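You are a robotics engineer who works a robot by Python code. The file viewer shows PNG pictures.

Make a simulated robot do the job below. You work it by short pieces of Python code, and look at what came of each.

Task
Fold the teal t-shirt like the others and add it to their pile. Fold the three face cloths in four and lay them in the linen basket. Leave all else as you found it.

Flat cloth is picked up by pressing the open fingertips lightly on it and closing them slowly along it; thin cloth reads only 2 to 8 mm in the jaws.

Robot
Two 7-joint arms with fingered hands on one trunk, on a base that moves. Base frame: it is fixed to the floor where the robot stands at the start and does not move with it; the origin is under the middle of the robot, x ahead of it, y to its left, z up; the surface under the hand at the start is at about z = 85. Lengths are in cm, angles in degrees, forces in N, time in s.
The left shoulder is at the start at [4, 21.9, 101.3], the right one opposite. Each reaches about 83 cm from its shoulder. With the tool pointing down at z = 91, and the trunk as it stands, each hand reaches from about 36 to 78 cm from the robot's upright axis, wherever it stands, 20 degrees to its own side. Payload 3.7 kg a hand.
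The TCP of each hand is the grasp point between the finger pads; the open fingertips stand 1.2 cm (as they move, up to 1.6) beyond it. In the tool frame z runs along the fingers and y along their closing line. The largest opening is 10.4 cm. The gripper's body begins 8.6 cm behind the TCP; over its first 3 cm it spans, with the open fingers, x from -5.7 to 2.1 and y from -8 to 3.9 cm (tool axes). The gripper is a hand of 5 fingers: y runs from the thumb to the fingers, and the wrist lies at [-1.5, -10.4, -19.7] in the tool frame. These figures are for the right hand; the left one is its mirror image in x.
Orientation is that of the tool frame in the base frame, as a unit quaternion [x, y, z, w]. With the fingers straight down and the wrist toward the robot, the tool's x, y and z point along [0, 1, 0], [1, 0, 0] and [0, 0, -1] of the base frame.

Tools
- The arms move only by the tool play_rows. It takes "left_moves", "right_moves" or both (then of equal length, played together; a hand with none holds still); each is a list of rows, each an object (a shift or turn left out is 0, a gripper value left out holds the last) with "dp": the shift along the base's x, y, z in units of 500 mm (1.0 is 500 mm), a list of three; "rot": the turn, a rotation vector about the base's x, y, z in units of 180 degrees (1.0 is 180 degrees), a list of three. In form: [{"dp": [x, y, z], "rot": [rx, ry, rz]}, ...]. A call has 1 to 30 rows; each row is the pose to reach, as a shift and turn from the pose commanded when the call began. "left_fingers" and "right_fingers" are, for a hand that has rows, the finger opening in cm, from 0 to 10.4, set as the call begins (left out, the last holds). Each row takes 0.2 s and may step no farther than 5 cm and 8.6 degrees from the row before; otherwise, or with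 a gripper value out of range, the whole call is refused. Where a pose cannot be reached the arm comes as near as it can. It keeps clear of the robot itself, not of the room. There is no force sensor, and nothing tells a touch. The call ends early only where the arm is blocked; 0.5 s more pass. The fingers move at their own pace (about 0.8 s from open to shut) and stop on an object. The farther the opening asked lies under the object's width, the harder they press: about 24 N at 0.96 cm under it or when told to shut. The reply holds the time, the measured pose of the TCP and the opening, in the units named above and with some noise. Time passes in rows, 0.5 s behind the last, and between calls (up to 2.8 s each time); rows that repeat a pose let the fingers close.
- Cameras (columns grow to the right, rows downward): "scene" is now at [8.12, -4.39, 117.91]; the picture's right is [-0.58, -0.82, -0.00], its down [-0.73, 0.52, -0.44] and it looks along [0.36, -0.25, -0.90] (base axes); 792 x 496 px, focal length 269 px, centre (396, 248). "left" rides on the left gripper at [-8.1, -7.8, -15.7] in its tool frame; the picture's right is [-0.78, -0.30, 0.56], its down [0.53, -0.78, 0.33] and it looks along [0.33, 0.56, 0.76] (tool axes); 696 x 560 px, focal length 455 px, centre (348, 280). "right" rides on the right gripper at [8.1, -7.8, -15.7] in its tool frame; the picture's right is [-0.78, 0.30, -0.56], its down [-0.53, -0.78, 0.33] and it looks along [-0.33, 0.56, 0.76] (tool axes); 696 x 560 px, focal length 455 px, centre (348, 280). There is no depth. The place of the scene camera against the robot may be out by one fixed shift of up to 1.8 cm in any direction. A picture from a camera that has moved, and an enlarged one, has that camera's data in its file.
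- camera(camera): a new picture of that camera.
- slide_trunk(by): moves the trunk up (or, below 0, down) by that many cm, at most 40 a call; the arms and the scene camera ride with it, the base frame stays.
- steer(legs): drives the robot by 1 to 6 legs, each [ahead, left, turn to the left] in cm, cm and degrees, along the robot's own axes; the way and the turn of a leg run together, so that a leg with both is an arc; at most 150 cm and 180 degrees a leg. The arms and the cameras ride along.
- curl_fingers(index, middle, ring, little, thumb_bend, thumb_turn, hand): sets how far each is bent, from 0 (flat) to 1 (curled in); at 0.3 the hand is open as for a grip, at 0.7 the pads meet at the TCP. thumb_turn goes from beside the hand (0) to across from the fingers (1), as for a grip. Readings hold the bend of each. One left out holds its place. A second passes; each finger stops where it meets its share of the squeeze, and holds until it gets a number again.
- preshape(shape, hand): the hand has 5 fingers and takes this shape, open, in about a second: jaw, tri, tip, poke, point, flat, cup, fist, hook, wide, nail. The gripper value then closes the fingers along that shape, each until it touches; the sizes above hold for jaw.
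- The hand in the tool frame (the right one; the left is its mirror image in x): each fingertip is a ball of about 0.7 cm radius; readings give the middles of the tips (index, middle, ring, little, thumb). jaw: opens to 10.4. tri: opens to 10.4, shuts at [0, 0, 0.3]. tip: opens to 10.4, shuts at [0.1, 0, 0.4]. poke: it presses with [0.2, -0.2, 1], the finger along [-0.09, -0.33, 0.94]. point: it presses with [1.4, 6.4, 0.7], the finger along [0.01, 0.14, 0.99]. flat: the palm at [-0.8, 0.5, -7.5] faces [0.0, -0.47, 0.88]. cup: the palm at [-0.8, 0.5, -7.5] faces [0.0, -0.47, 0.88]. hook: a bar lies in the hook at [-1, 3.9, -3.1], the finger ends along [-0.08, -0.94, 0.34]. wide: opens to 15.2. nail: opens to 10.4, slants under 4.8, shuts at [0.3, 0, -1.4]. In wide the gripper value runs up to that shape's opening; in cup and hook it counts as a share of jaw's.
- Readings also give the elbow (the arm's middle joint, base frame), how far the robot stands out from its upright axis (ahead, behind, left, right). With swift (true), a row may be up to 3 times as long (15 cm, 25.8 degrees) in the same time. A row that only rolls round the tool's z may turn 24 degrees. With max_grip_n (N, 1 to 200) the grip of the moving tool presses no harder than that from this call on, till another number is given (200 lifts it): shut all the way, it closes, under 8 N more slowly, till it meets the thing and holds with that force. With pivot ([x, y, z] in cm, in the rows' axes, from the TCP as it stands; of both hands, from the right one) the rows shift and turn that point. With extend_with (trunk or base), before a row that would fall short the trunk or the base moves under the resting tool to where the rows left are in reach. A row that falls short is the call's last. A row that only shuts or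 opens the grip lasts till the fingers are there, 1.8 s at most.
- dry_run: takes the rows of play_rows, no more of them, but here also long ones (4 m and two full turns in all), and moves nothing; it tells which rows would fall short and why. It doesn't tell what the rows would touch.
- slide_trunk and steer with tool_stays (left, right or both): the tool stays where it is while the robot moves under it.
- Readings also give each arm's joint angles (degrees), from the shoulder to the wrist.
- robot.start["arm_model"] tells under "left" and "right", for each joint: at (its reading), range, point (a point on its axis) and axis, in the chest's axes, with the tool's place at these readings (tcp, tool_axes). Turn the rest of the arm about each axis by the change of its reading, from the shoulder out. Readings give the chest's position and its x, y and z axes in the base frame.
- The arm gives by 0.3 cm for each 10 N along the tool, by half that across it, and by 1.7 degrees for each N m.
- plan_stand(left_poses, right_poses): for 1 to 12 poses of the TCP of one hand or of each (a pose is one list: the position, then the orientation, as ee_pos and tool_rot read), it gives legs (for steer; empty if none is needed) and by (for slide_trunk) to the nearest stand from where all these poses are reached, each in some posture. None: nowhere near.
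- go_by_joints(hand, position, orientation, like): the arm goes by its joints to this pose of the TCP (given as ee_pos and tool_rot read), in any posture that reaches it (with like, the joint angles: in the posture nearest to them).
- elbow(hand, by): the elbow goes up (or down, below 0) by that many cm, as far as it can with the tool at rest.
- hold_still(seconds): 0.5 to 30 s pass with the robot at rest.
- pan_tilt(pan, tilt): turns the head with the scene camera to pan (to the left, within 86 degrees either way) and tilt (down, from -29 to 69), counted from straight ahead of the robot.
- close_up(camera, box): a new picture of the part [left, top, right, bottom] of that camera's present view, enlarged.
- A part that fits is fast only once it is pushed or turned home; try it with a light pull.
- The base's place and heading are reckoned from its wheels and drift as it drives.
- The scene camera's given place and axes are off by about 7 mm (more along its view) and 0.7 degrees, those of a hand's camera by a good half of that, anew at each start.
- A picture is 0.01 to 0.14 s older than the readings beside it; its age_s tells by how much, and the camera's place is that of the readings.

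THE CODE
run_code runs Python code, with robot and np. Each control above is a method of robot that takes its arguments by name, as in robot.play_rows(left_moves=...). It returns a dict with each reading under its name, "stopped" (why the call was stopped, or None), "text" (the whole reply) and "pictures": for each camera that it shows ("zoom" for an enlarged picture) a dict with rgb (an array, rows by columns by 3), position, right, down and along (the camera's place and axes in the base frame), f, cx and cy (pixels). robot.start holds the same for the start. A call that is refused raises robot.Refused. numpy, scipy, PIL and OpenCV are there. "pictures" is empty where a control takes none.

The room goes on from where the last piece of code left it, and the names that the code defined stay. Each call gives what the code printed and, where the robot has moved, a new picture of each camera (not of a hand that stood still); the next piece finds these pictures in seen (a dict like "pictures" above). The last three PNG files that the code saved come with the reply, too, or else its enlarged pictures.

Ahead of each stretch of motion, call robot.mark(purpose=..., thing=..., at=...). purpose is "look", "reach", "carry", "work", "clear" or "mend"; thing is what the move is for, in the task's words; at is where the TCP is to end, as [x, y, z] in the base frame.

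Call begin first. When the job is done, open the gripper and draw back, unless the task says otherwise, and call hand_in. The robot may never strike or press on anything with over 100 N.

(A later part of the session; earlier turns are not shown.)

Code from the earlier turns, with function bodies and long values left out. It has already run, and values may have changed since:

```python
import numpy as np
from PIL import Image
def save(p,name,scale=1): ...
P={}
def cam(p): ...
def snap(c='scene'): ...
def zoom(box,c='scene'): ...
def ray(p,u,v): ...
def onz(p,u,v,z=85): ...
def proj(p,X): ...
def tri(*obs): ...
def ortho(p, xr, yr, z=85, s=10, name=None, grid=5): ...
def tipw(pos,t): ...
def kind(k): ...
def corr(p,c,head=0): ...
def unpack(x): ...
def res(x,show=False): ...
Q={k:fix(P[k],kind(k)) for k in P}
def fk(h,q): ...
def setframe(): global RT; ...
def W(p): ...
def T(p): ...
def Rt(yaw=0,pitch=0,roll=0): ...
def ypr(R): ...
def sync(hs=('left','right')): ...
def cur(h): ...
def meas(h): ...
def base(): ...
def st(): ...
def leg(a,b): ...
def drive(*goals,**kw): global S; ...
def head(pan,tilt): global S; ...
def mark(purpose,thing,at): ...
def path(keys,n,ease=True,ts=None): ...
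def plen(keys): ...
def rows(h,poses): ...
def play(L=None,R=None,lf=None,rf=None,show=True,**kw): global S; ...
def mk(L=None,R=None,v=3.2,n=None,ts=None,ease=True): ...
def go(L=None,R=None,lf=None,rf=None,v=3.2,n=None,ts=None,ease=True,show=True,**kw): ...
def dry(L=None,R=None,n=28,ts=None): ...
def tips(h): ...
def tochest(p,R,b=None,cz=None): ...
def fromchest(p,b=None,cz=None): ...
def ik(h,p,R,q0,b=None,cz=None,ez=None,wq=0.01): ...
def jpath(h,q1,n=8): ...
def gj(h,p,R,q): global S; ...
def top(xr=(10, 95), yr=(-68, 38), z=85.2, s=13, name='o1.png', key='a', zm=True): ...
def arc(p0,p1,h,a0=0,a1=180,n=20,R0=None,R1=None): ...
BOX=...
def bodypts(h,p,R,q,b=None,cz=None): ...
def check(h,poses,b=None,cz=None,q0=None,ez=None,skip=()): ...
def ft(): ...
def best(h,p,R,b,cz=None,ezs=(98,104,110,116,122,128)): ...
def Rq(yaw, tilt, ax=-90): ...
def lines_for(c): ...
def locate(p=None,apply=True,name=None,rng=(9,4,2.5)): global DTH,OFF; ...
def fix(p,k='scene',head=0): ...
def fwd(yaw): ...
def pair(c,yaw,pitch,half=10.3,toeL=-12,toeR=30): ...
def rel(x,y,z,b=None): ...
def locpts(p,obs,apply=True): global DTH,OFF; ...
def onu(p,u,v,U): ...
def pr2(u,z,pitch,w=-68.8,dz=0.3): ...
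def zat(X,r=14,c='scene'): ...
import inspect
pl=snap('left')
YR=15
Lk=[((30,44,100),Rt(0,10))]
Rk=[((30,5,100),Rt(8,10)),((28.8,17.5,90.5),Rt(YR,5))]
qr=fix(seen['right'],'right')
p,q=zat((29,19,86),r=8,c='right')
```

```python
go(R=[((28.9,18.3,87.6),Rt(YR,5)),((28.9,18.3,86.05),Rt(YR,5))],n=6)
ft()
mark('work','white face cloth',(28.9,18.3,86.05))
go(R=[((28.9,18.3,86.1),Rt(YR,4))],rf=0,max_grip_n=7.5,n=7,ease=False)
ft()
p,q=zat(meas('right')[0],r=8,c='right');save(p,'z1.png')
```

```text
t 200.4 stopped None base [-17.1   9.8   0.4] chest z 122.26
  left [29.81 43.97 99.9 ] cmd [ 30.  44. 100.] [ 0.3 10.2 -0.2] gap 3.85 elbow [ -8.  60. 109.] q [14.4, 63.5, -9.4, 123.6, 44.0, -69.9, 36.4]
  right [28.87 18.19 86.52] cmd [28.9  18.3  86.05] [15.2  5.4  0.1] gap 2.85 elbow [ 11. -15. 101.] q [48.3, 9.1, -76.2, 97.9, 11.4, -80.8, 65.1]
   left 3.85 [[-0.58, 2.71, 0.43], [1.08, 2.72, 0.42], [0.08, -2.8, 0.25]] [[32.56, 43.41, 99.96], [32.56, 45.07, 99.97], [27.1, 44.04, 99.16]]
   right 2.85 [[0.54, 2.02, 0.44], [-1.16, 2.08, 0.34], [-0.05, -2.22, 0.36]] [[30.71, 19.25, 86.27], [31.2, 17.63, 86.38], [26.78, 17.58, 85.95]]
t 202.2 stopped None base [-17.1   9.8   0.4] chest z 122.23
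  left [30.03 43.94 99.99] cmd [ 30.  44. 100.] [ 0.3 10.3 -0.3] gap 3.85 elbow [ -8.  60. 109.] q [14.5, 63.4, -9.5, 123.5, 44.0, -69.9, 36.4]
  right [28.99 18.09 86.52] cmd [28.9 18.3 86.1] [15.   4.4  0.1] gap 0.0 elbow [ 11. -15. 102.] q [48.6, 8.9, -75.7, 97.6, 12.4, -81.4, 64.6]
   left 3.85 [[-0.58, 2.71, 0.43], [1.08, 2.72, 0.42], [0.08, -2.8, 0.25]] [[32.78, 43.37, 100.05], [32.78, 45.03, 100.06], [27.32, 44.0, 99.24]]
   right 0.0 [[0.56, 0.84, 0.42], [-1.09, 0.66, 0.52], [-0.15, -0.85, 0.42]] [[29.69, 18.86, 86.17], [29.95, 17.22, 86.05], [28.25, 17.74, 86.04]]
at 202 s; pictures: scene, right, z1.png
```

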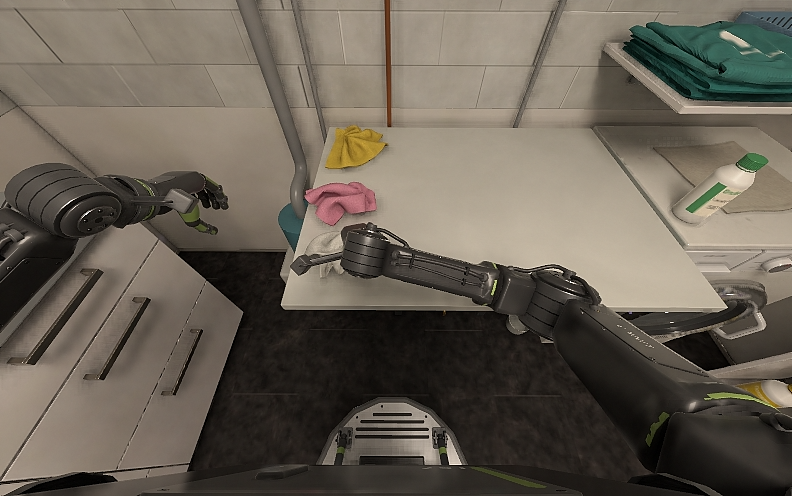

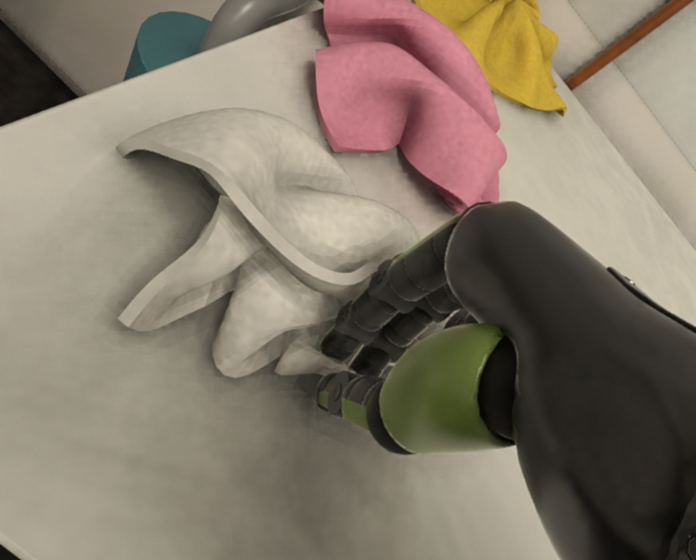

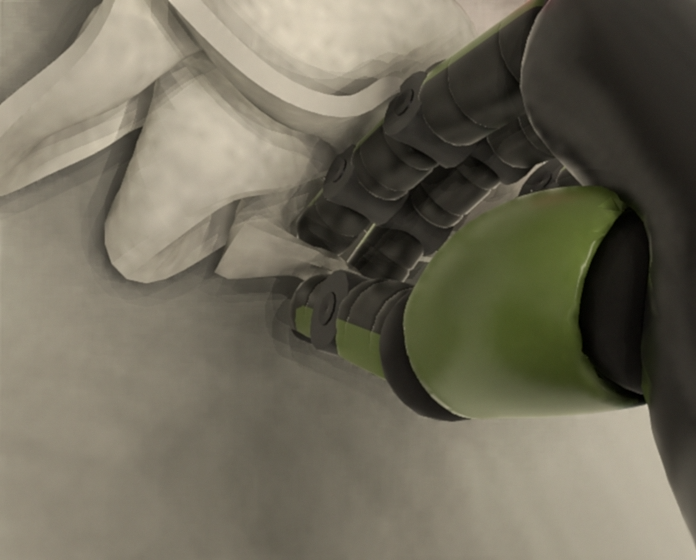

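```python
mark('work','white face cloth',(28,2,90))
go(R=[((28.7,16.5,88.5),Rt(13,5)),((28.2,9,90),Rt(8,6)),((28,2,90),Rt(4,6))],rf=0,max_grip_n=11,n=11)
ft()
top((18,62),(-15,38),85.5,16)
```

```text
t 204.9 stopped None base [-17.1   9.8   0.4] chest z 122.27
  left [ 30.04  43.91 100.  ] cmd [ 30.  44. 100.] [ 0.3 10.3 -0.3] gap 3.85 elbow [ -8.  60. 109.] q [14.1, 63.5, -9.3, 123.5, 44.0, -69.6, 36.3]
  right [27.84  1.89 89.92] cmd [28.  2. 90.] [ 3.9  5.9 -0. ] gap 0.0 elbow [  7. -28. 103.] q [44.4, 33.8, -67.7, 121.0, 14.5, -87.4, 68.3]
   left 3.85 [[-0.58, 2.71, 0.43], [1.08, 2.72, 0.42], [0.08, -2.8, 0.25]] [[32.78, 43.34, 100.06], [32.78, 45.0, 100.07], [27.33, 43.97, 99.25]]
   right 0.0 [[0.54, 0.78, 0.43], [-1.15, 0.59, 0.52], [-0.1, -0.69, 0.35]] [[28.62, 2.48, 89.57], [28.55, 0.78, 89.46], [27.19, 1.75, 89.5]]
at 205 s; pictures: scene, right, o1.png
```

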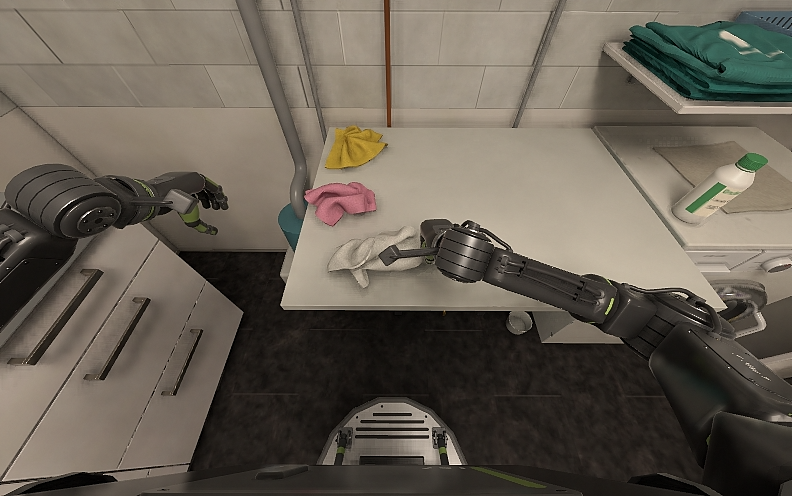

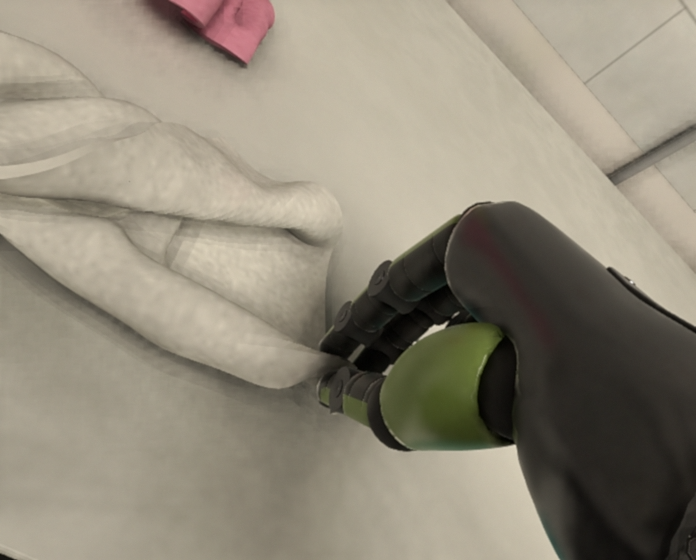

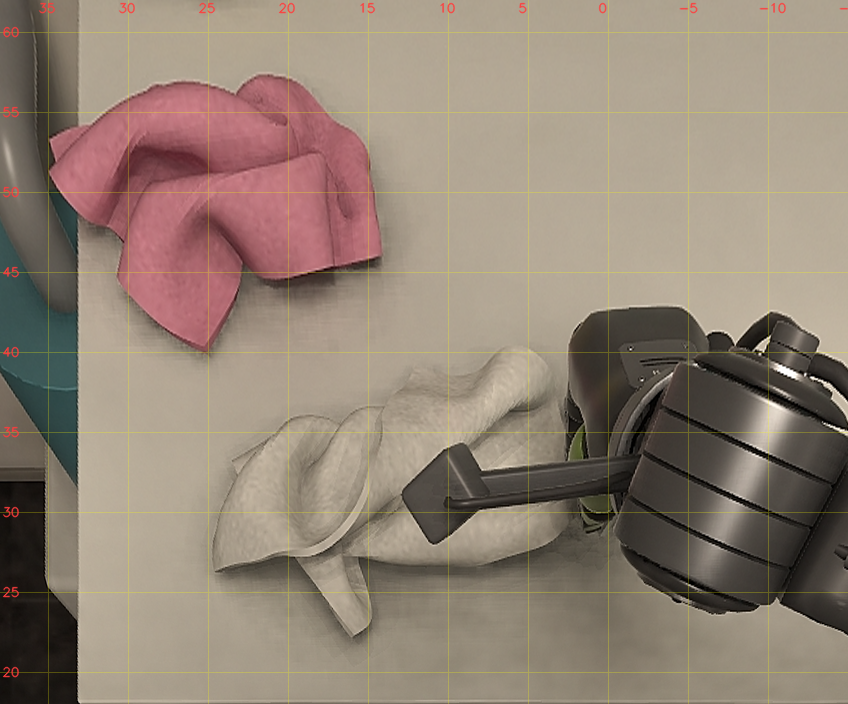

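```python
p,q=zat((30,15,86),r=13);save(p,'z1.png',1.4);P['w1']=p;Q['w1']=q
pl=snap('left');save(pl,'l1.png')
p=zoom([0,20,400,420],'right');save(p,'z2.png',1.3)
```

```text
at 205 s; pictures: z1.png, l1.png, z2.png
```

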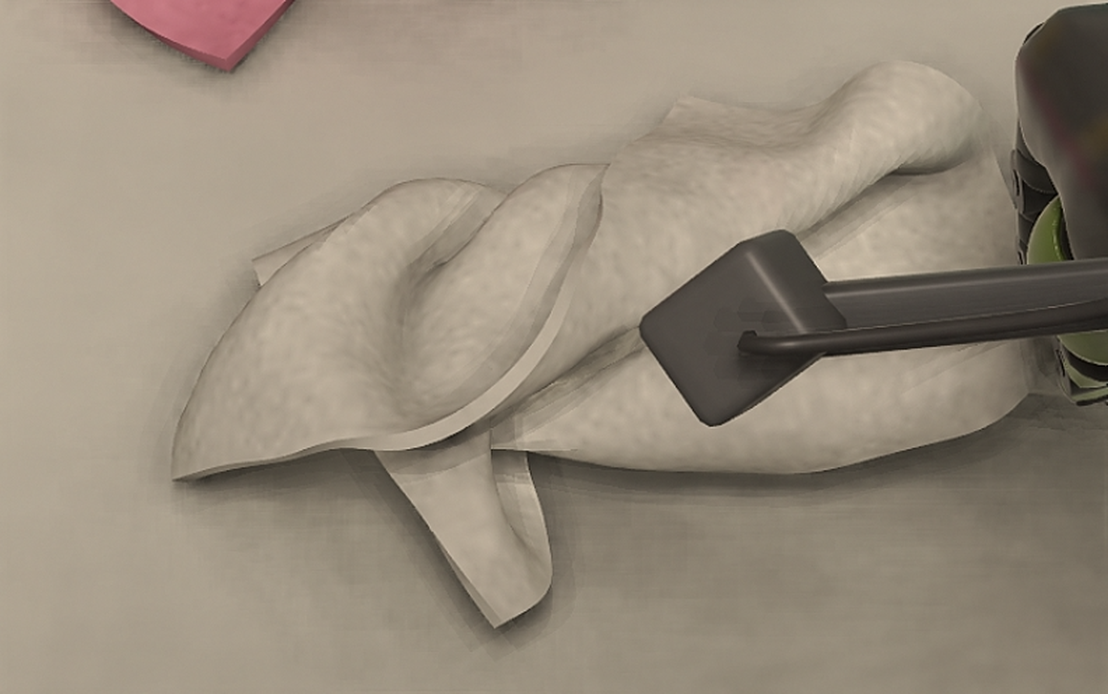

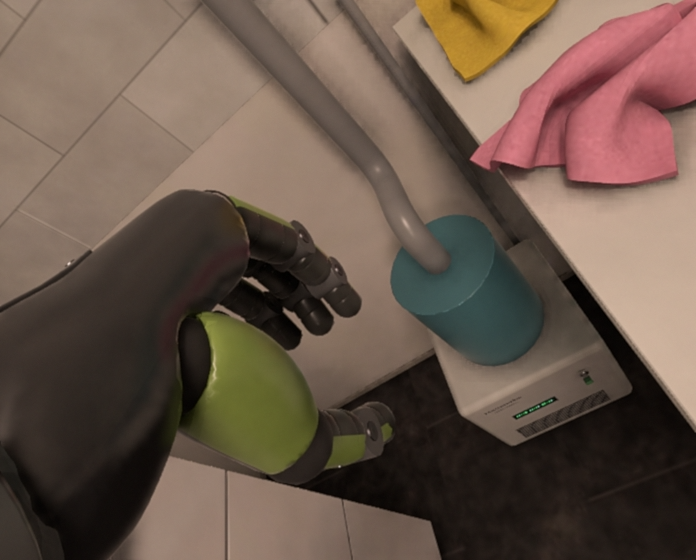

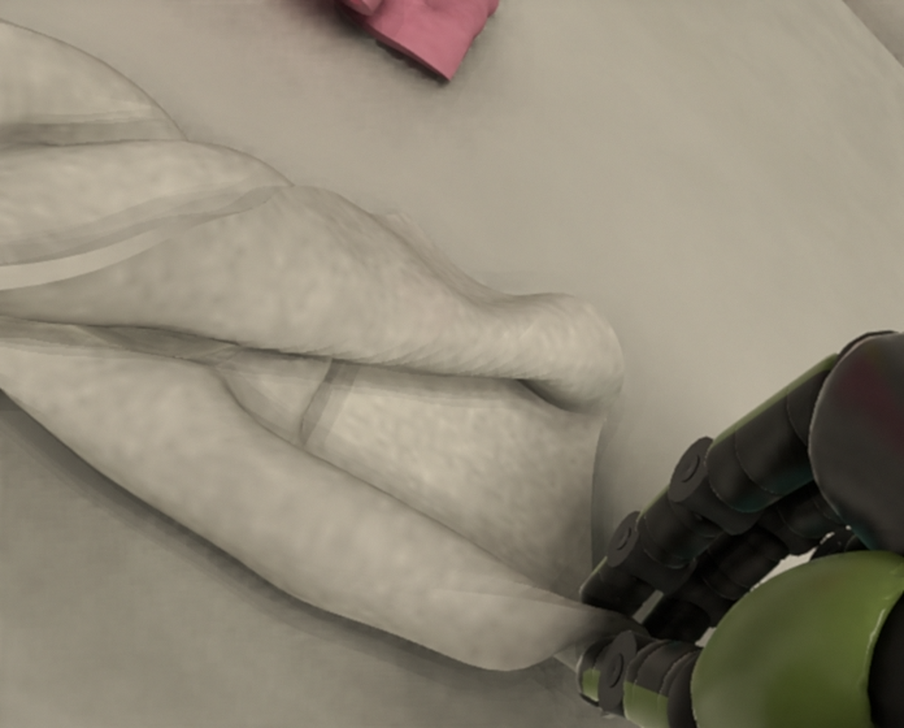

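```python
print(onz(Q['w1'],497/1.4,627/1.4,86.5),onz(Q['w1'],497/1.4,627/1.4,85.4))
Lk=[((24.5,29,98),Rt(-5,7)),((22.6,16.6,91.5),Rt(-10,5))];Rk=[((28,1.8,90),Rt(25,6)),((28,1.6,90),Rt(42,6))]
dry(L=Lk,R=Rk)
dry(L=Lk+[((22.6,16.0,86),Rt(-10,5))],R=Rk+[Rk[-1]])
```

```text
[21.7 15.9 86.5] [22.3 16.1 85.4]
every row is in reach
left fingertips at the last pose, as now bent (base frame): [[21.8, 19.1, 91.3], [21.8, 20.8, 91.3], [21.8, 22.5, 91.7], [22.0, 23.9, 93.0], [16.3, 19.9, 91.0]]
right fingertips at the last pose, as now bent (base frame): [[26.7, 6.8, 89.6], [28.0, 5.5, 89.5], [28.8, 4.0, 89.9], [30.1, 3.1, 91.1], [26.3, 5.2, 89.4]]
every row is in reach
left fingertips at the last pose, as now bent (base frame): [[21.9, 18.6, 85.8], [21.9, 20.3, 85.8], [21.9, 22.0, 86.2], [22.0, 23.3, 87.5], [16.4, 19.3, 85.5]]
right fingertips at the last pose, as now bent (base frame): [[26.7, 6.8, 89.6], [28.0, 5.5, 89.5], [28.8, 4.0, 89.9], [30.1, 3.1, 91.1], [26.3, 5.2, 89.4]]
at 205 s; pictures: scene
```

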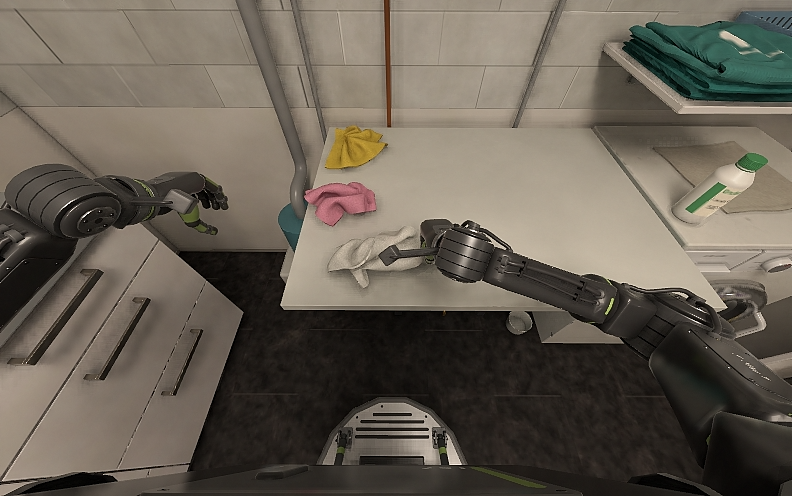

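```python
mark('reach','white face cloth',(22.6,16,86))
go(L=Lk,R=Rk,lf=3.0)
ft()
p,q=zat((24,16,86.5),r=9,c='left');save(p,'z1.png');P['w2']=p;Q['w2']=q
p,q=zat((27,14,86),r=13);save(p,'z2.png');P['w3']=p;Q['w3']=q
```

```text
t 208.1 stopped None base [-17.1   9.8   0.4] chest z 122.34
  left [22.64 16.49 91.32] cmd [22.6 16.6 91.5] [-9.9  4.9  0.1] gap 3.04 elbow [ 1. 44. 97.] q [26.3, 25.8, -51.4, 130.8, 6.7, -95.5, 49.3]
  right [27.99  1.43 89.92] cmd [28.   1.6 90. ] [41.8  5.9  0.4] gap 0.0 elbow [  6. -34. 109.] q [51.8, 47.0, -71.4, 116.5, 43.0, -52.6, 29.9]
   left 3.04 [[-0.59, 2.24, 0.4], [1.03, 2.15, 0.43], [0.03, -2.36, 0.32]] [[24.78, 15.52, 91.11], [24.97, 17.13, 91.08], [20.36, 16.92, 90.8]]
   right 0.0 [[0.57, 0.9, 0.39], [-1.16, 0.44, 0.55], [-0.04, -0.67, 0.3]] [[28.3, 2.48, 89.63], [29.13, 0.9, 89.41], [27.54, 0.98, 89.55]]
at 208 s; pictures: scene, right, left, z1.png, z2.png
```

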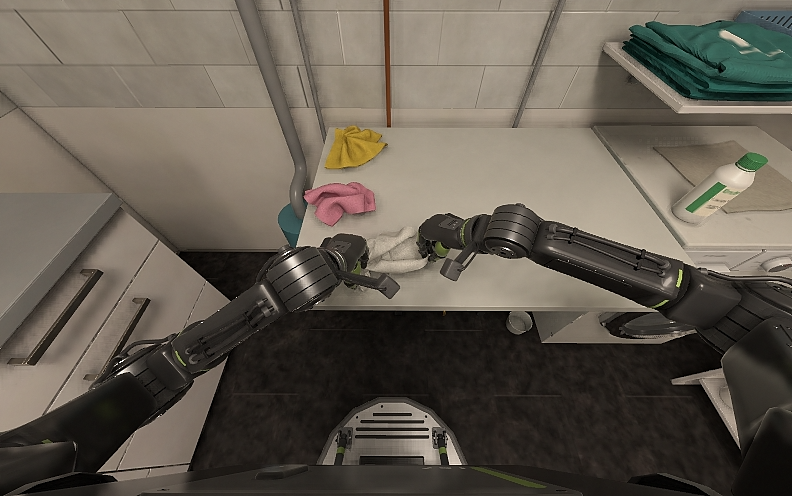

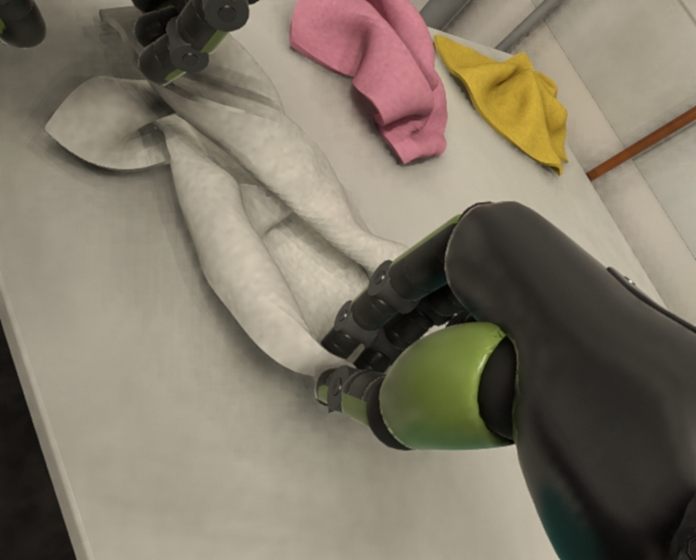

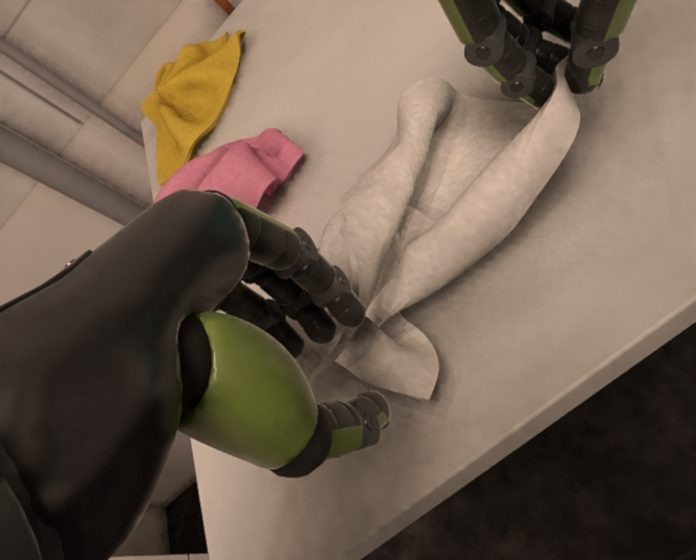

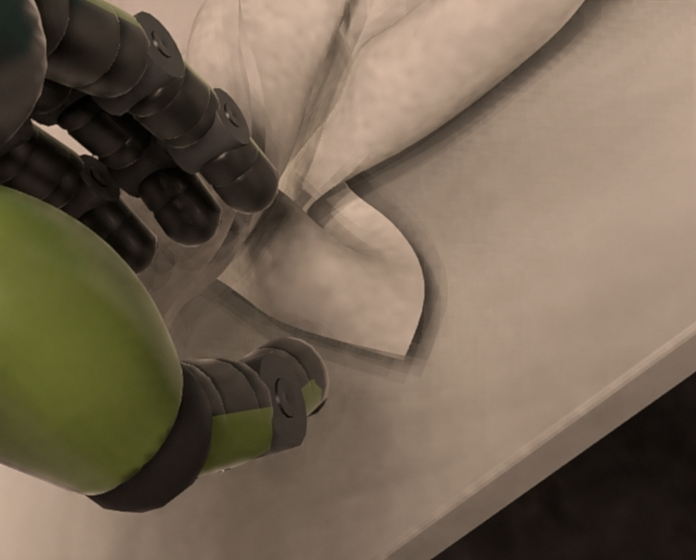

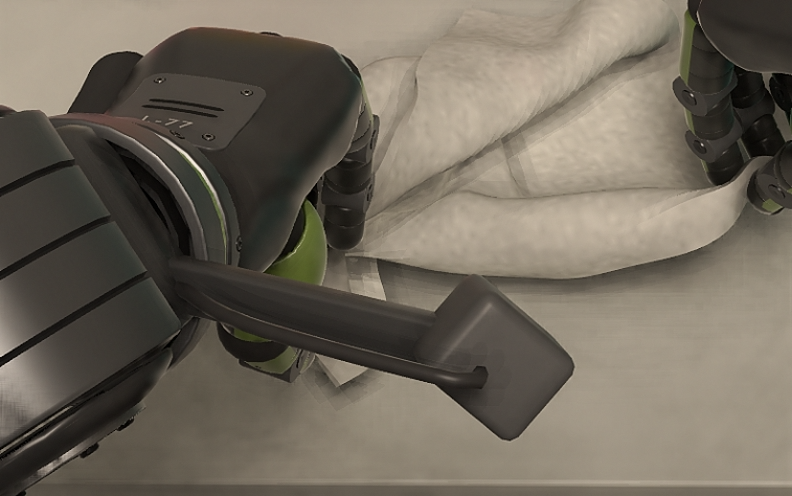

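```python
qr=fix(seen['right'],'right');ql=fix(seen['left'],'left')
print('A',tri((qr,46,128),(ql,430,400),(Q['w3'],340,386)))
print('A',tri((qr,46,128),(Q['w2'],405,358)))
print('left edge',tri((qr,100,76),(Q['w2'],218,279)))
print('ridge',onz(Q['w2'],425,290,85.5),onz(qr,110,170,85.5))
print('B tip',tri((qr,345,368),(ql,563,62)))
ortho(ql,(18,34),(6,24),z=86,s=40,name='o1.png',grid=2)
ortho(qr,(18,34),(6,24),z=86,s=40,name='o2.png',grid=2)
```

```text
A (array([21.3, 15.7, 86.7]), [0.11, 0.02, 0.13])
A (array([21.4, 15.8, 86.6]), [0.04, 0.04])
left edge (array([24.4, 17.9, 88.5]), [0.8, 0.8])
ridge [23.  14.7 85.5] [23.7 14.4 85.5]
B tip (array([27.3,  1.6, 91. ]), [0.16, 0.16])
at 208 s; pictures: o1.png, o2.png
```

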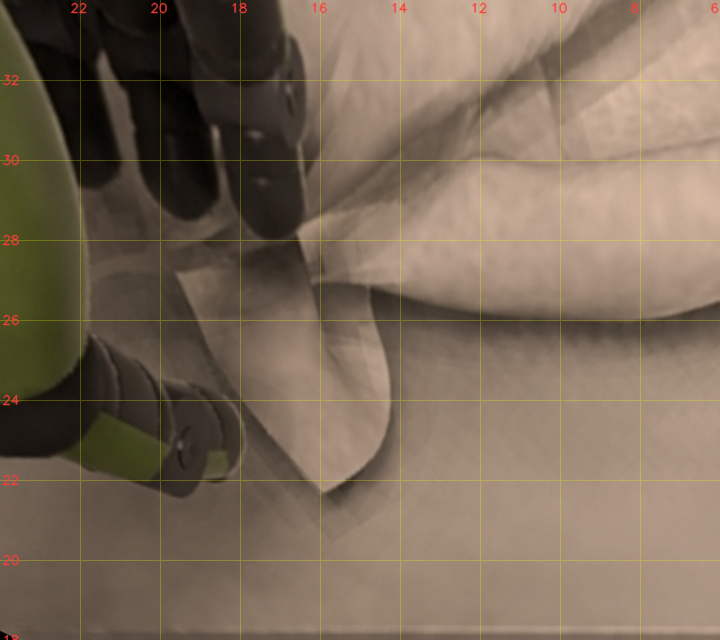

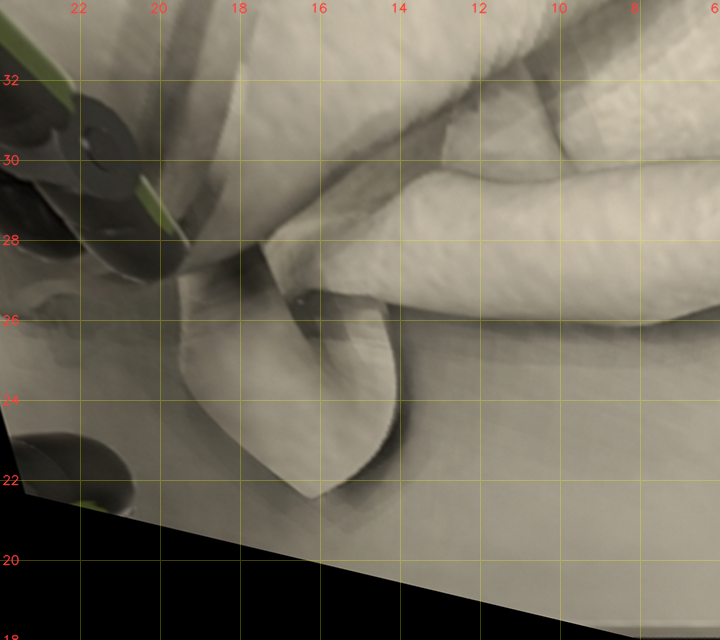

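```python
go(L=[((22.1,15.9,88.2),Rt(-10,5)),((22.1,15.9,86.15),Rt(-10,5))],n=7)
mark('work','white face cloth',(22.6,15.8,86.2))
go(L=[((22.6,15.8,86.2),Rt(-10,4))],lf=0,max_grip_n=7.5,n=7,ease=False)
ft()
p,q=zat(meas('left')[0],r=8,c='left');save(p,'z1.png')
p,q=zat(meas('left')[0],r=8,c='right');save(p,'z2.png')
```

```text
t 209.9 stopped None base [-17.1   9.8   0.4] chest z 122.33
  left [22.07 15.84 86.4 ] cmd [22.1  15.9  86.15] [-9.9  5.6  0.1] gap 3.04 elbow [-2. 45. 96.] q [21.7, 26.8, -55.6, 125.6, 0.6, -86.7, 52.0]
  right [27.96  1.35 89.86] cmd [28.   1.6 90. ] [41.8  6.   0.3] gap 0.0 elbow [  6. -34. 109.] q [51.8, 46.9, -71.4, 116.4, 43.0, -52.6, 29.9]
t 211.8 stopped None base [-17.1   9.8   0.4] chest z 122.17
  left [22.72 15.67 86.45] cmd [22.6 15.8 86.2] [-9.9  4.2 -0.1] gap 0.02 elbow [-1. 44. 96.] q [22.8, 26.0, -54.9, 124.4, 2.7, -87.3, 51.3]
  right [27.99  1.35 89.85] cmd [28.   1.6 90. ] [41.8  5.9  0.4] gap 0.0 elbow [  6. -34. 109.] q [51.8, 46.9, -71.4, 116.5, 43.0, -52.7, 29.9]
   left 0.02 [[-0.5, 0.2, 0.34], [1.11, 0.42, 0.39], [0.15, -0.6, 0.41]] [[22.85, 15.14, 86.13], [23.35, 16.68, 86.09], [22.18, 15.91, 86.0]]
   right 0.0 [[0.57, 0.9, 0.39], [-1.16, 0.44, 0.55], [-0.04, -0.67, 0.3]] [[28.31, 2.4, 89.56], [29.13, 0.82, 89.34], [27.55, 0.9, 89.48]]
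at 212 s; pictures: scene, left, z1.png, z2.png
```

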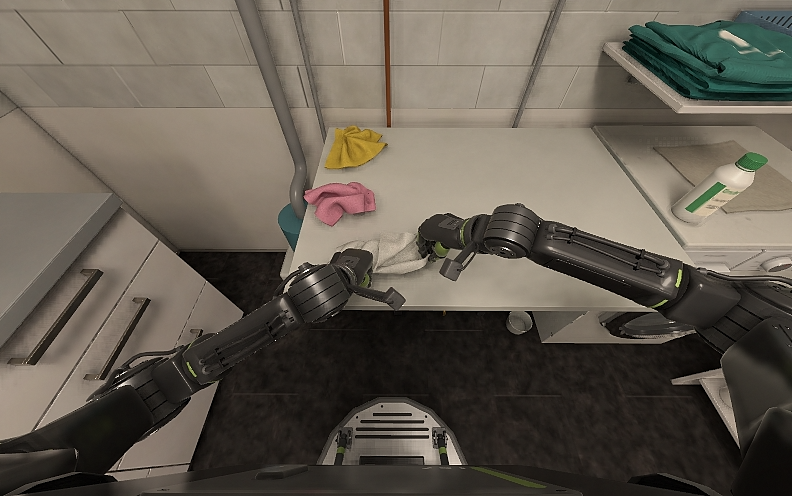

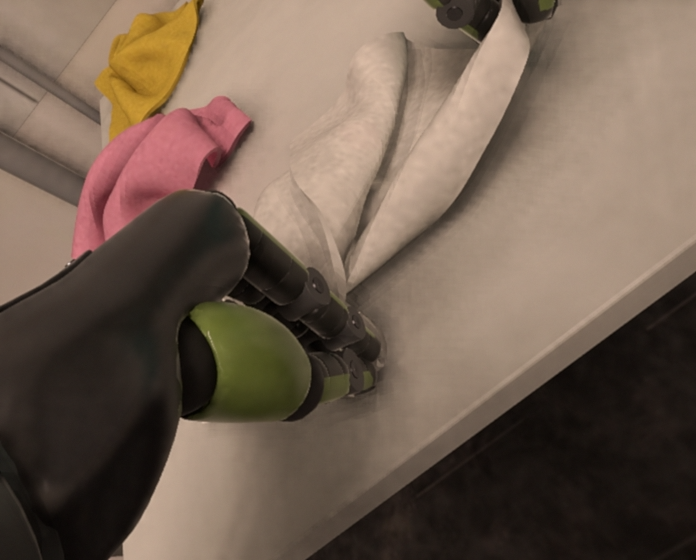

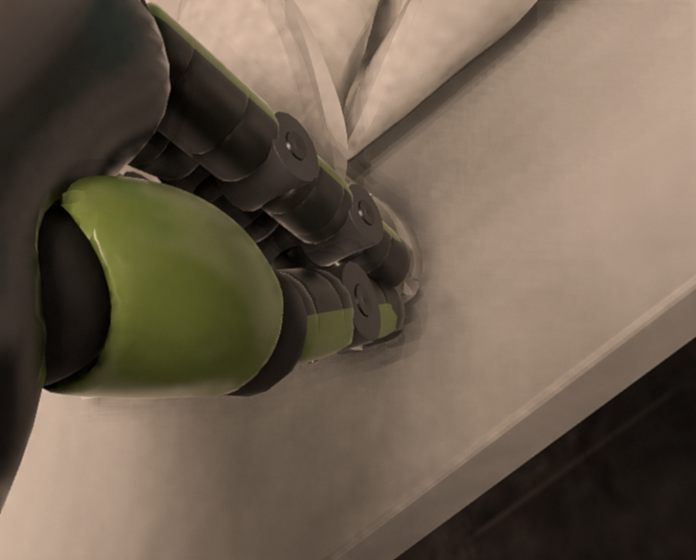

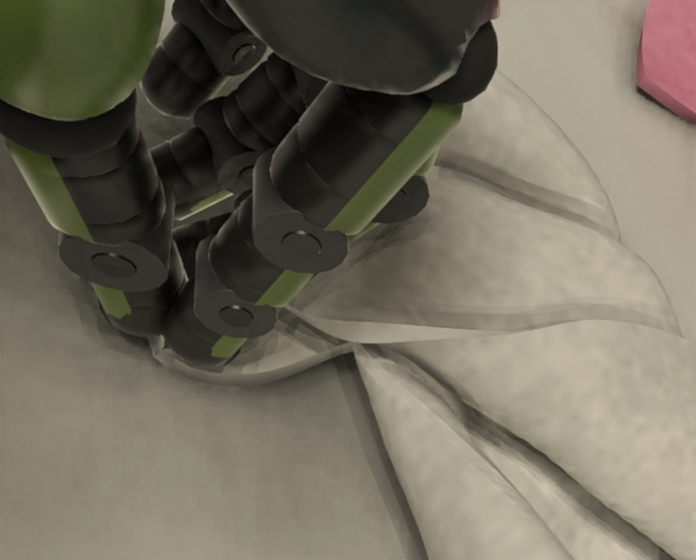

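```python
p,q=zat(meas('left')[0]+[0,0,-.5],r=3.5,c='right');save(p,'z2.png')
p,q=zat(meas('left')[0]+[0,0,-.5],r=3.5,c='left');save(p,'z1.png')
p,q=zat(meas('left')[0]+[0,0,-.5],r=7);save(p,'z3.png')
```

```text
at 212 s; pictures: z2.png, z1.png, z3.png
```

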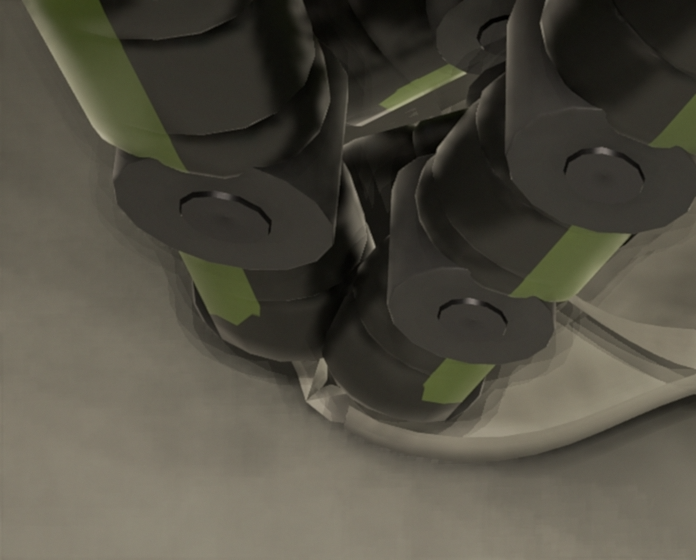

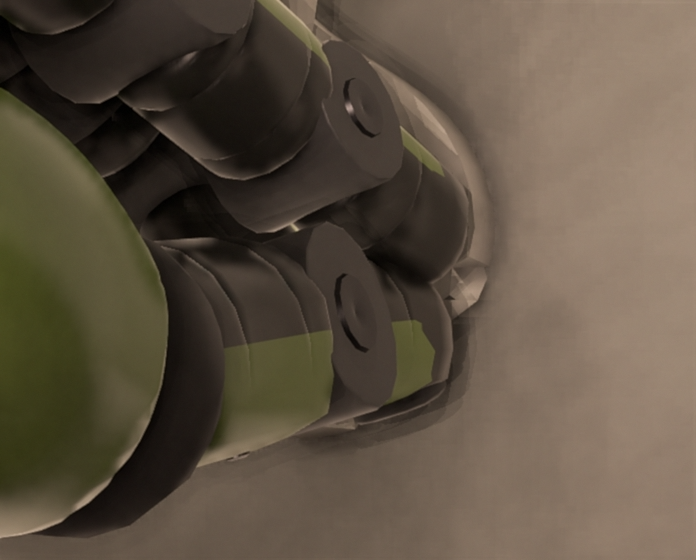

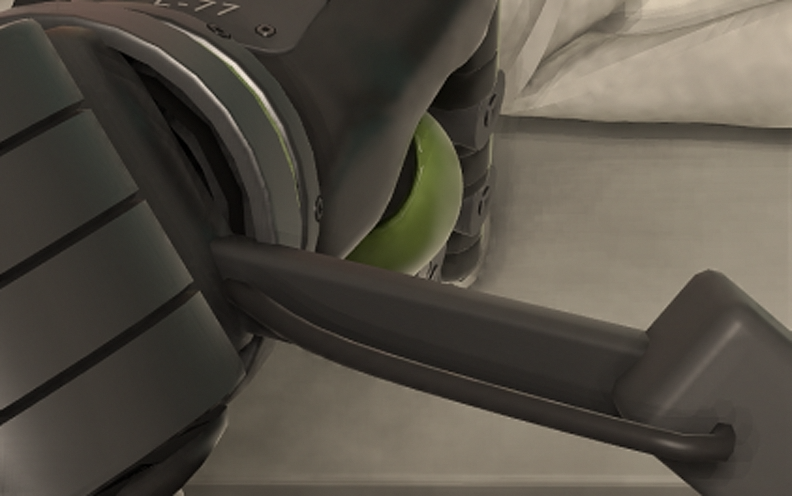

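```python
mark('work','white face cloth',(23,17,90))
go(L=[((22.7,16,88),Rt(-10,4)),((23,17,90),Rt(-9,5))],lf=0,max_grip_n=11,n=5)
ft()
p,q=zat(meas('left')[0]+[0,0,-1.5],r=8,c='right');save(p,'z2.png')
```

```text
t 213.4 stopped None base [-17.1   9.8   0.4] chest z 122.17
  left [23.03 16.97 89.97] cmd [23. 17. 90.] [-9.2  4.8  0.1] gap 0.02 elbow [ 0. 45. 97.] q [25.2, 26.7, -51.6, 128.8, 6.1, -92.8, 49.9]
  right [28.09  1.42 89.82] cmd [28.   1.6 90. ] [41.8  5.9  0.4] gap 0.0 elbow [  6. -34. 109.] q [51.8, 46.9, -71.4, 116.5, 43.0, -52.7, 29.9]
   left 0.02 [[-0.59, 0.41, 0.42], [1.11, 0.42, 0.39], [0.22, -0.3, 0.3]] [[23.38, 16.32, 89.58], [23.66, 18.0, 89.62], [22.8, 17.24, 89.65]]
   right 0.0 [[0.57, 0.9, 0.39], [-1.16, 0.44, 0.55], [-0.04, -0.67, 0.3]] [[28.4, 2.48, 89.53], [29.23, 0.89, 89.31], [27.64, 0.97, 89.45]]
at 214 s; pictures: scene, left, z2.png
```

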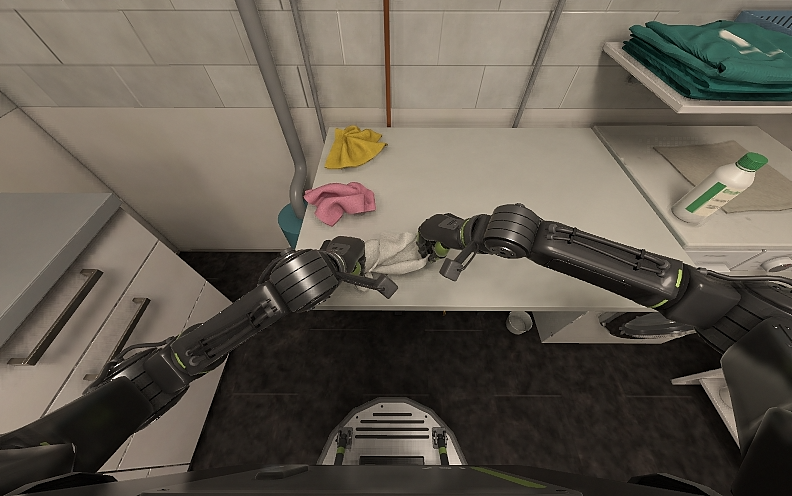

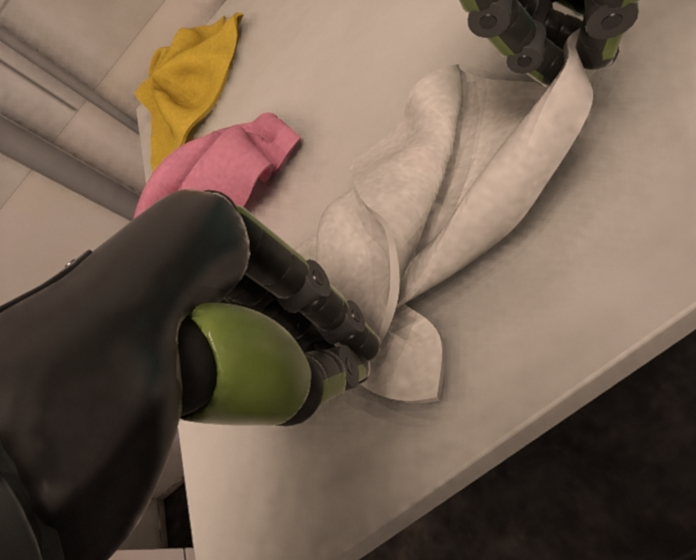

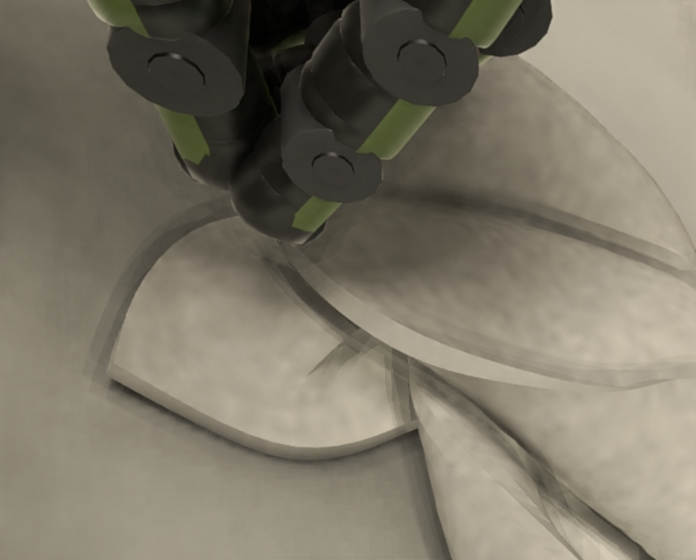

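```python
p1,q1=zat((22.5,16,86),r=6,c='right');save(p1,'z1.png')
p2,q2=zat((22.5,16,86),r=6,c='left');save(p2,'z2.png')
a=ortho(q1,(17,29),(10,22),z=85.4,s=50,grid=1);b=ortho(q2,(17,29),(10,22),z=85.4,s=50,grid=1)
Image.fromarray(np.hstack([a,b])).save('o1.png')
```

```text
at 218 s; pictures: z1.png, z2.png, o1.png
```

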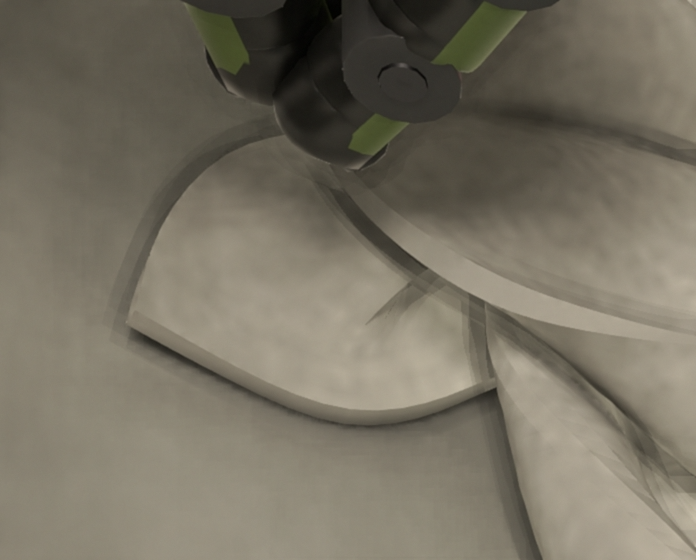

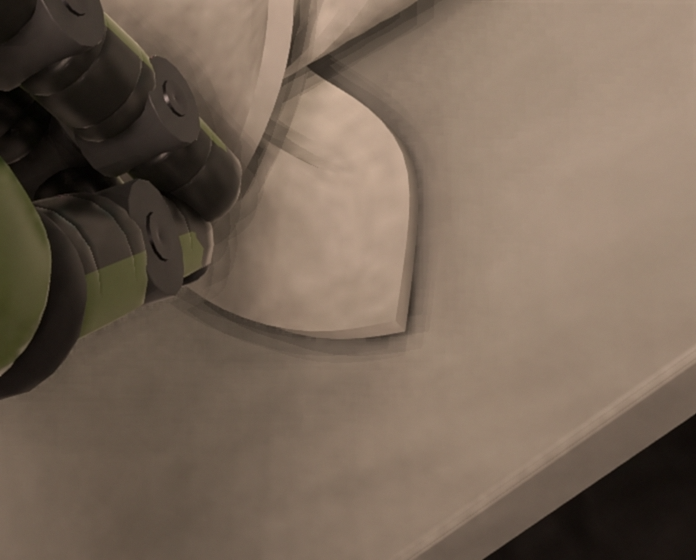

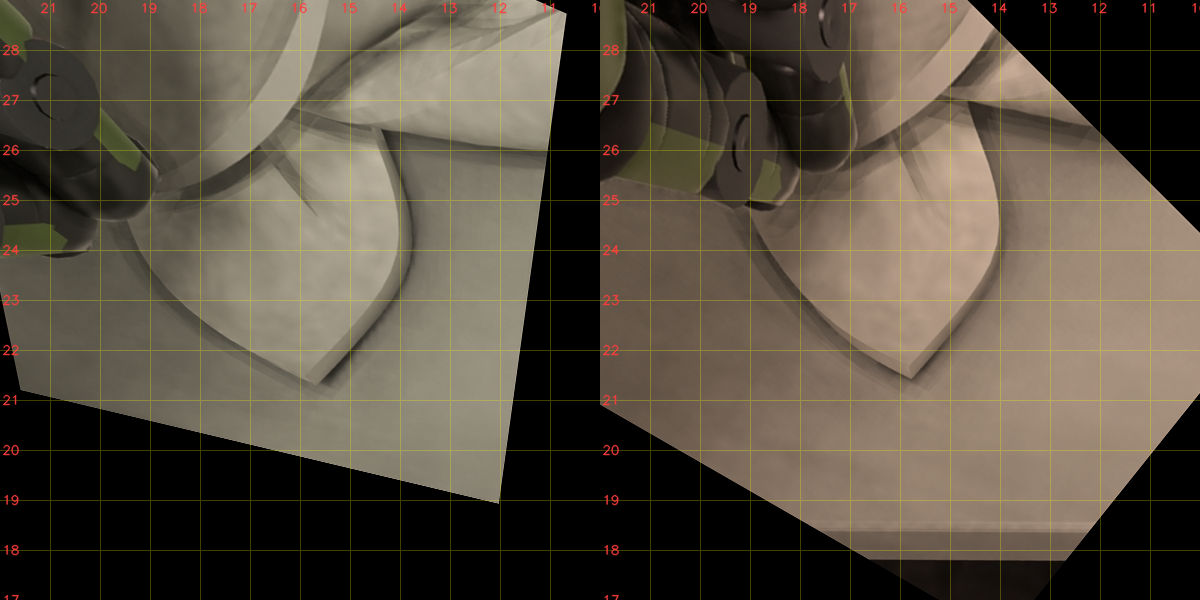

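```python
YL=-76
Lk=[((23.1,16.5,90),Rt(-45,3)),((23.2,16.1,89),Rt(YL,0))]
dry(L=Lk+[((23.3,16.1,86),Rt(YL,0))])
check('left',[((23.3,16.1,86),Rt(YL,0)),((30,14,112),Rt(YL,0)),((45,12,95),Rt(YL,0)),((28,12,87),Rt(YL,0))])
mark('mend','white face cloth',(23.3,16.1,86.1))
go(L=Lk,lf=4.7,n=12)
ft()
p1,q1=zat((23,16,86),r=8,c='right');save(p1,'z1.png')
```

```text
every row is in reach
left fingertips at the last pose, as now bent (base frame): [[19.4, 18.8, 85.6], [21.1, 19.5, 85.6], [22.5, 20.2, 86.0], [24.0, 20.5, 87.2], [20.0, 19.7, 85.8]]
left [23.3 16.1 86. ] [-76.  -0.   0.] q [31, 31, -45, 107, 62, -73, -27] err 0.0 lim 37 el [2, 47, 99] (np.float64(8.3), 'thumbbase', 'table')
left [ 30  14 112] [-76.  -0.   0.] q [68, 20, -38, 96, 79, -98, -14] err 0.0 lim 17 el [15, 42, 112] (np.float64(22.7), 'elbow', 'table')
left [45 12 95] [-76.  -0.   0.] q [68, 5, -45, 42, 72, -76, -53] err 0.0 lim 28 el [17, 33, 112] (np.float64(17.3), 'thumbbase', 'table')
left [28 12 87] [-76.  -0.   0.] q [39, 23, -48, 96, 61, -73, -28] err 0.0 lim 42 el [7, 43, 100] (np.float64(9.3), 'thumbbase', 'table')
t 222.9 stopped None base [-17.1   9.8   0.4] chest z 122.38
  left [23.15 15.92 88.93] cmd [23.2 16.1 89. ] [-75.8   0.    0.2] gap 4.54 elbow [  5.  50. 104.] q [42.3, 38.1, -56.0, 111.3, 67.5, -66.6, -19.0]
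  right [28.08  1.45 89.82] cmd [28.   1.6 90. ] [41.8  5.9  0.4] gap 0.0 elbow [  6. -34. 109.] q [51.8, 47.0, -71.4, 116.7, 43.0, -52.7, 30.0]
   left 4.54 [[-0.62, 3.04, 0.44], [1.09, 2.92, 0.32], [0.01, -3.2, 0.29]] [[23.3, 12.82, 88.49], [24.93, 13.36, 88.62], [22.38, 19.03, 88.64]]
   right 0.0 [[0.57, 0.9, 0.39], [-1.16, 0.44, 0.55], [-0.04, -0.67, 0.3]] [[28.4, 2.5, 89.53], [29.22, 0.91, 89.31], [27.63, 0.99, 89.45]]
at 223 s; pictures: scene, left, z1.png
```

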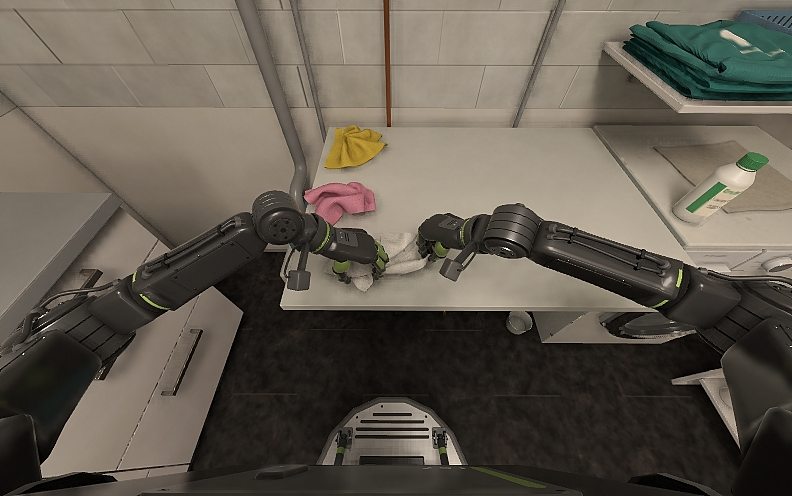

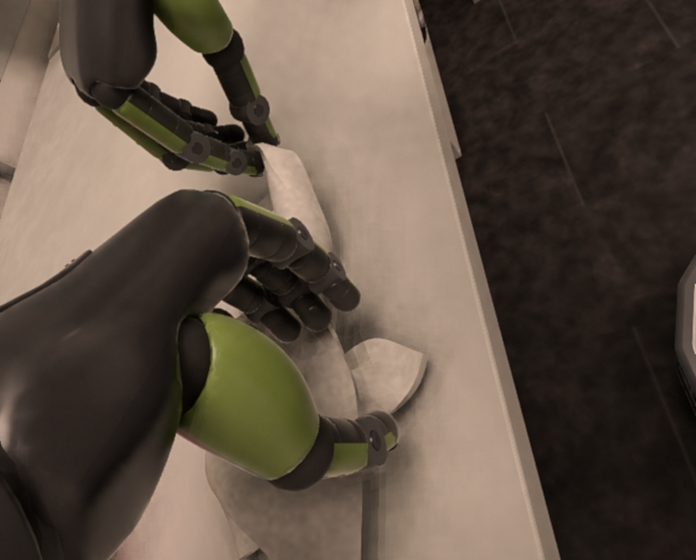

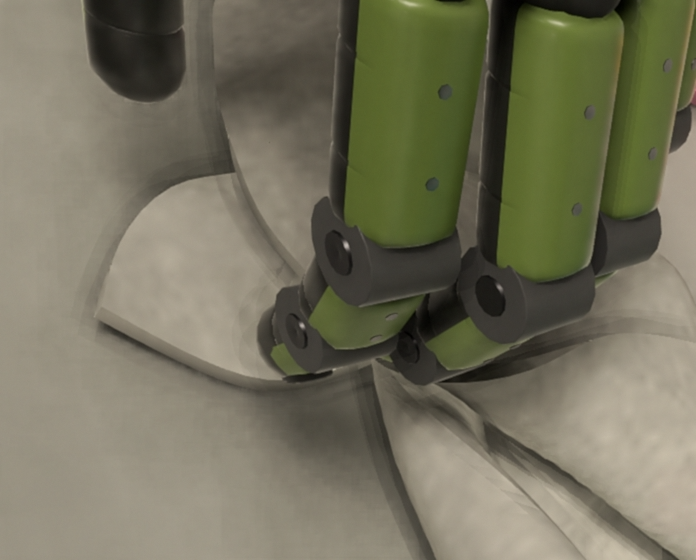

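```python
go(L=[((23.35,16.2,86.0),Rt(YL,0))],n=5)
ft()
go(L=[((23.35,16.2,86.05),Rt(YL,0))],lf=0,max_grip_n=7.5,n=8,ease=False)
ft()
p1,q1=zat((23,16,86),r=6,c='right');save(p1,'z1.png')
p1,q1=zat((23,16,86),r=6,c='left');save(p1,'z2.png')
```

```text
t 224.4 stopped None base [-17.1   9.8   0.4] chest z 122.32
  left [23.27 15.96 86.5 ] cmd [23.35 16.2  86.  ] [-76.1   0.8   0.5] gap 4.65 elbow [  4.  50. 103.] q [39.7, 37.7, -56.9, 108.5, 66.2, -63.0, -22.2]
  right [27.92  1.42 89.93] cmd [28.   1.6 90. ] [41.8  5.9  0.4] gap 0.0 elbow [  6. -34. 109.] q [51.8, 46.9, -71.4, 116.5, 43.1, -52.7, 29.9]
   left 4.65 [[-0.62, 3.04, 0.44], [1.04, 2.91, 0.32], [0.01, -3.2, 0.29]] [[23.4, 12.85, 86.1], [24.98, 13.38, 86.23], [22.51, 19.06, 86.16]]
   right 0.0 [[0.57, 0.9, 0.39], [-1.16, 0.44, 0.55], [-0.04, -0.67, 0.3]] [[28.24, 2.47, 89.64], [29.06, 0.89, 89.42], [27.48, 0.97, 89.56]]
t 226.7 stopped None base [-17.1   9.8   0.4] chest z 122.31
  left [23.52 15.81 86.53] cmd [23.35 16.2  86.05] [-76.1   0.8   0.5] gap 0.73 elbow [  5.  50. 103.] q [39.9, 37.6, -56.9, 108.4, 66.4, -63.1, -22.4]
  right [27.91  1.4  89.91] cmd [28.   1.6 90. ] [41.8  6.   0.3] gap 0.0 elbow [  6. -34. 109.] q [51.8, 46.9, -71.4, 116.6, 43.0, -52.7, 30.0]
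   left 0.73 [[-0.65, 0.34, 0.46], [1.04, 2.14, 0.3], [-0.05, -1.18, 0.32]] [[22.98, 15.31, 86.07], [25.05, 13.98, 86.27], [23.19, 16.94, 86.19]]
   right 0.0 [[0.51, 0.89, 0.53], [-1.16, 0.44, 0.55], [0.05, -0.63, 0.45]] [[28.27, 2.41, 89.48], [29.05, 0.87, 89.4], [27.44, 1.05, 89.4]]
at 227 s; pictures: scene, left, z1.png, z2.png
```

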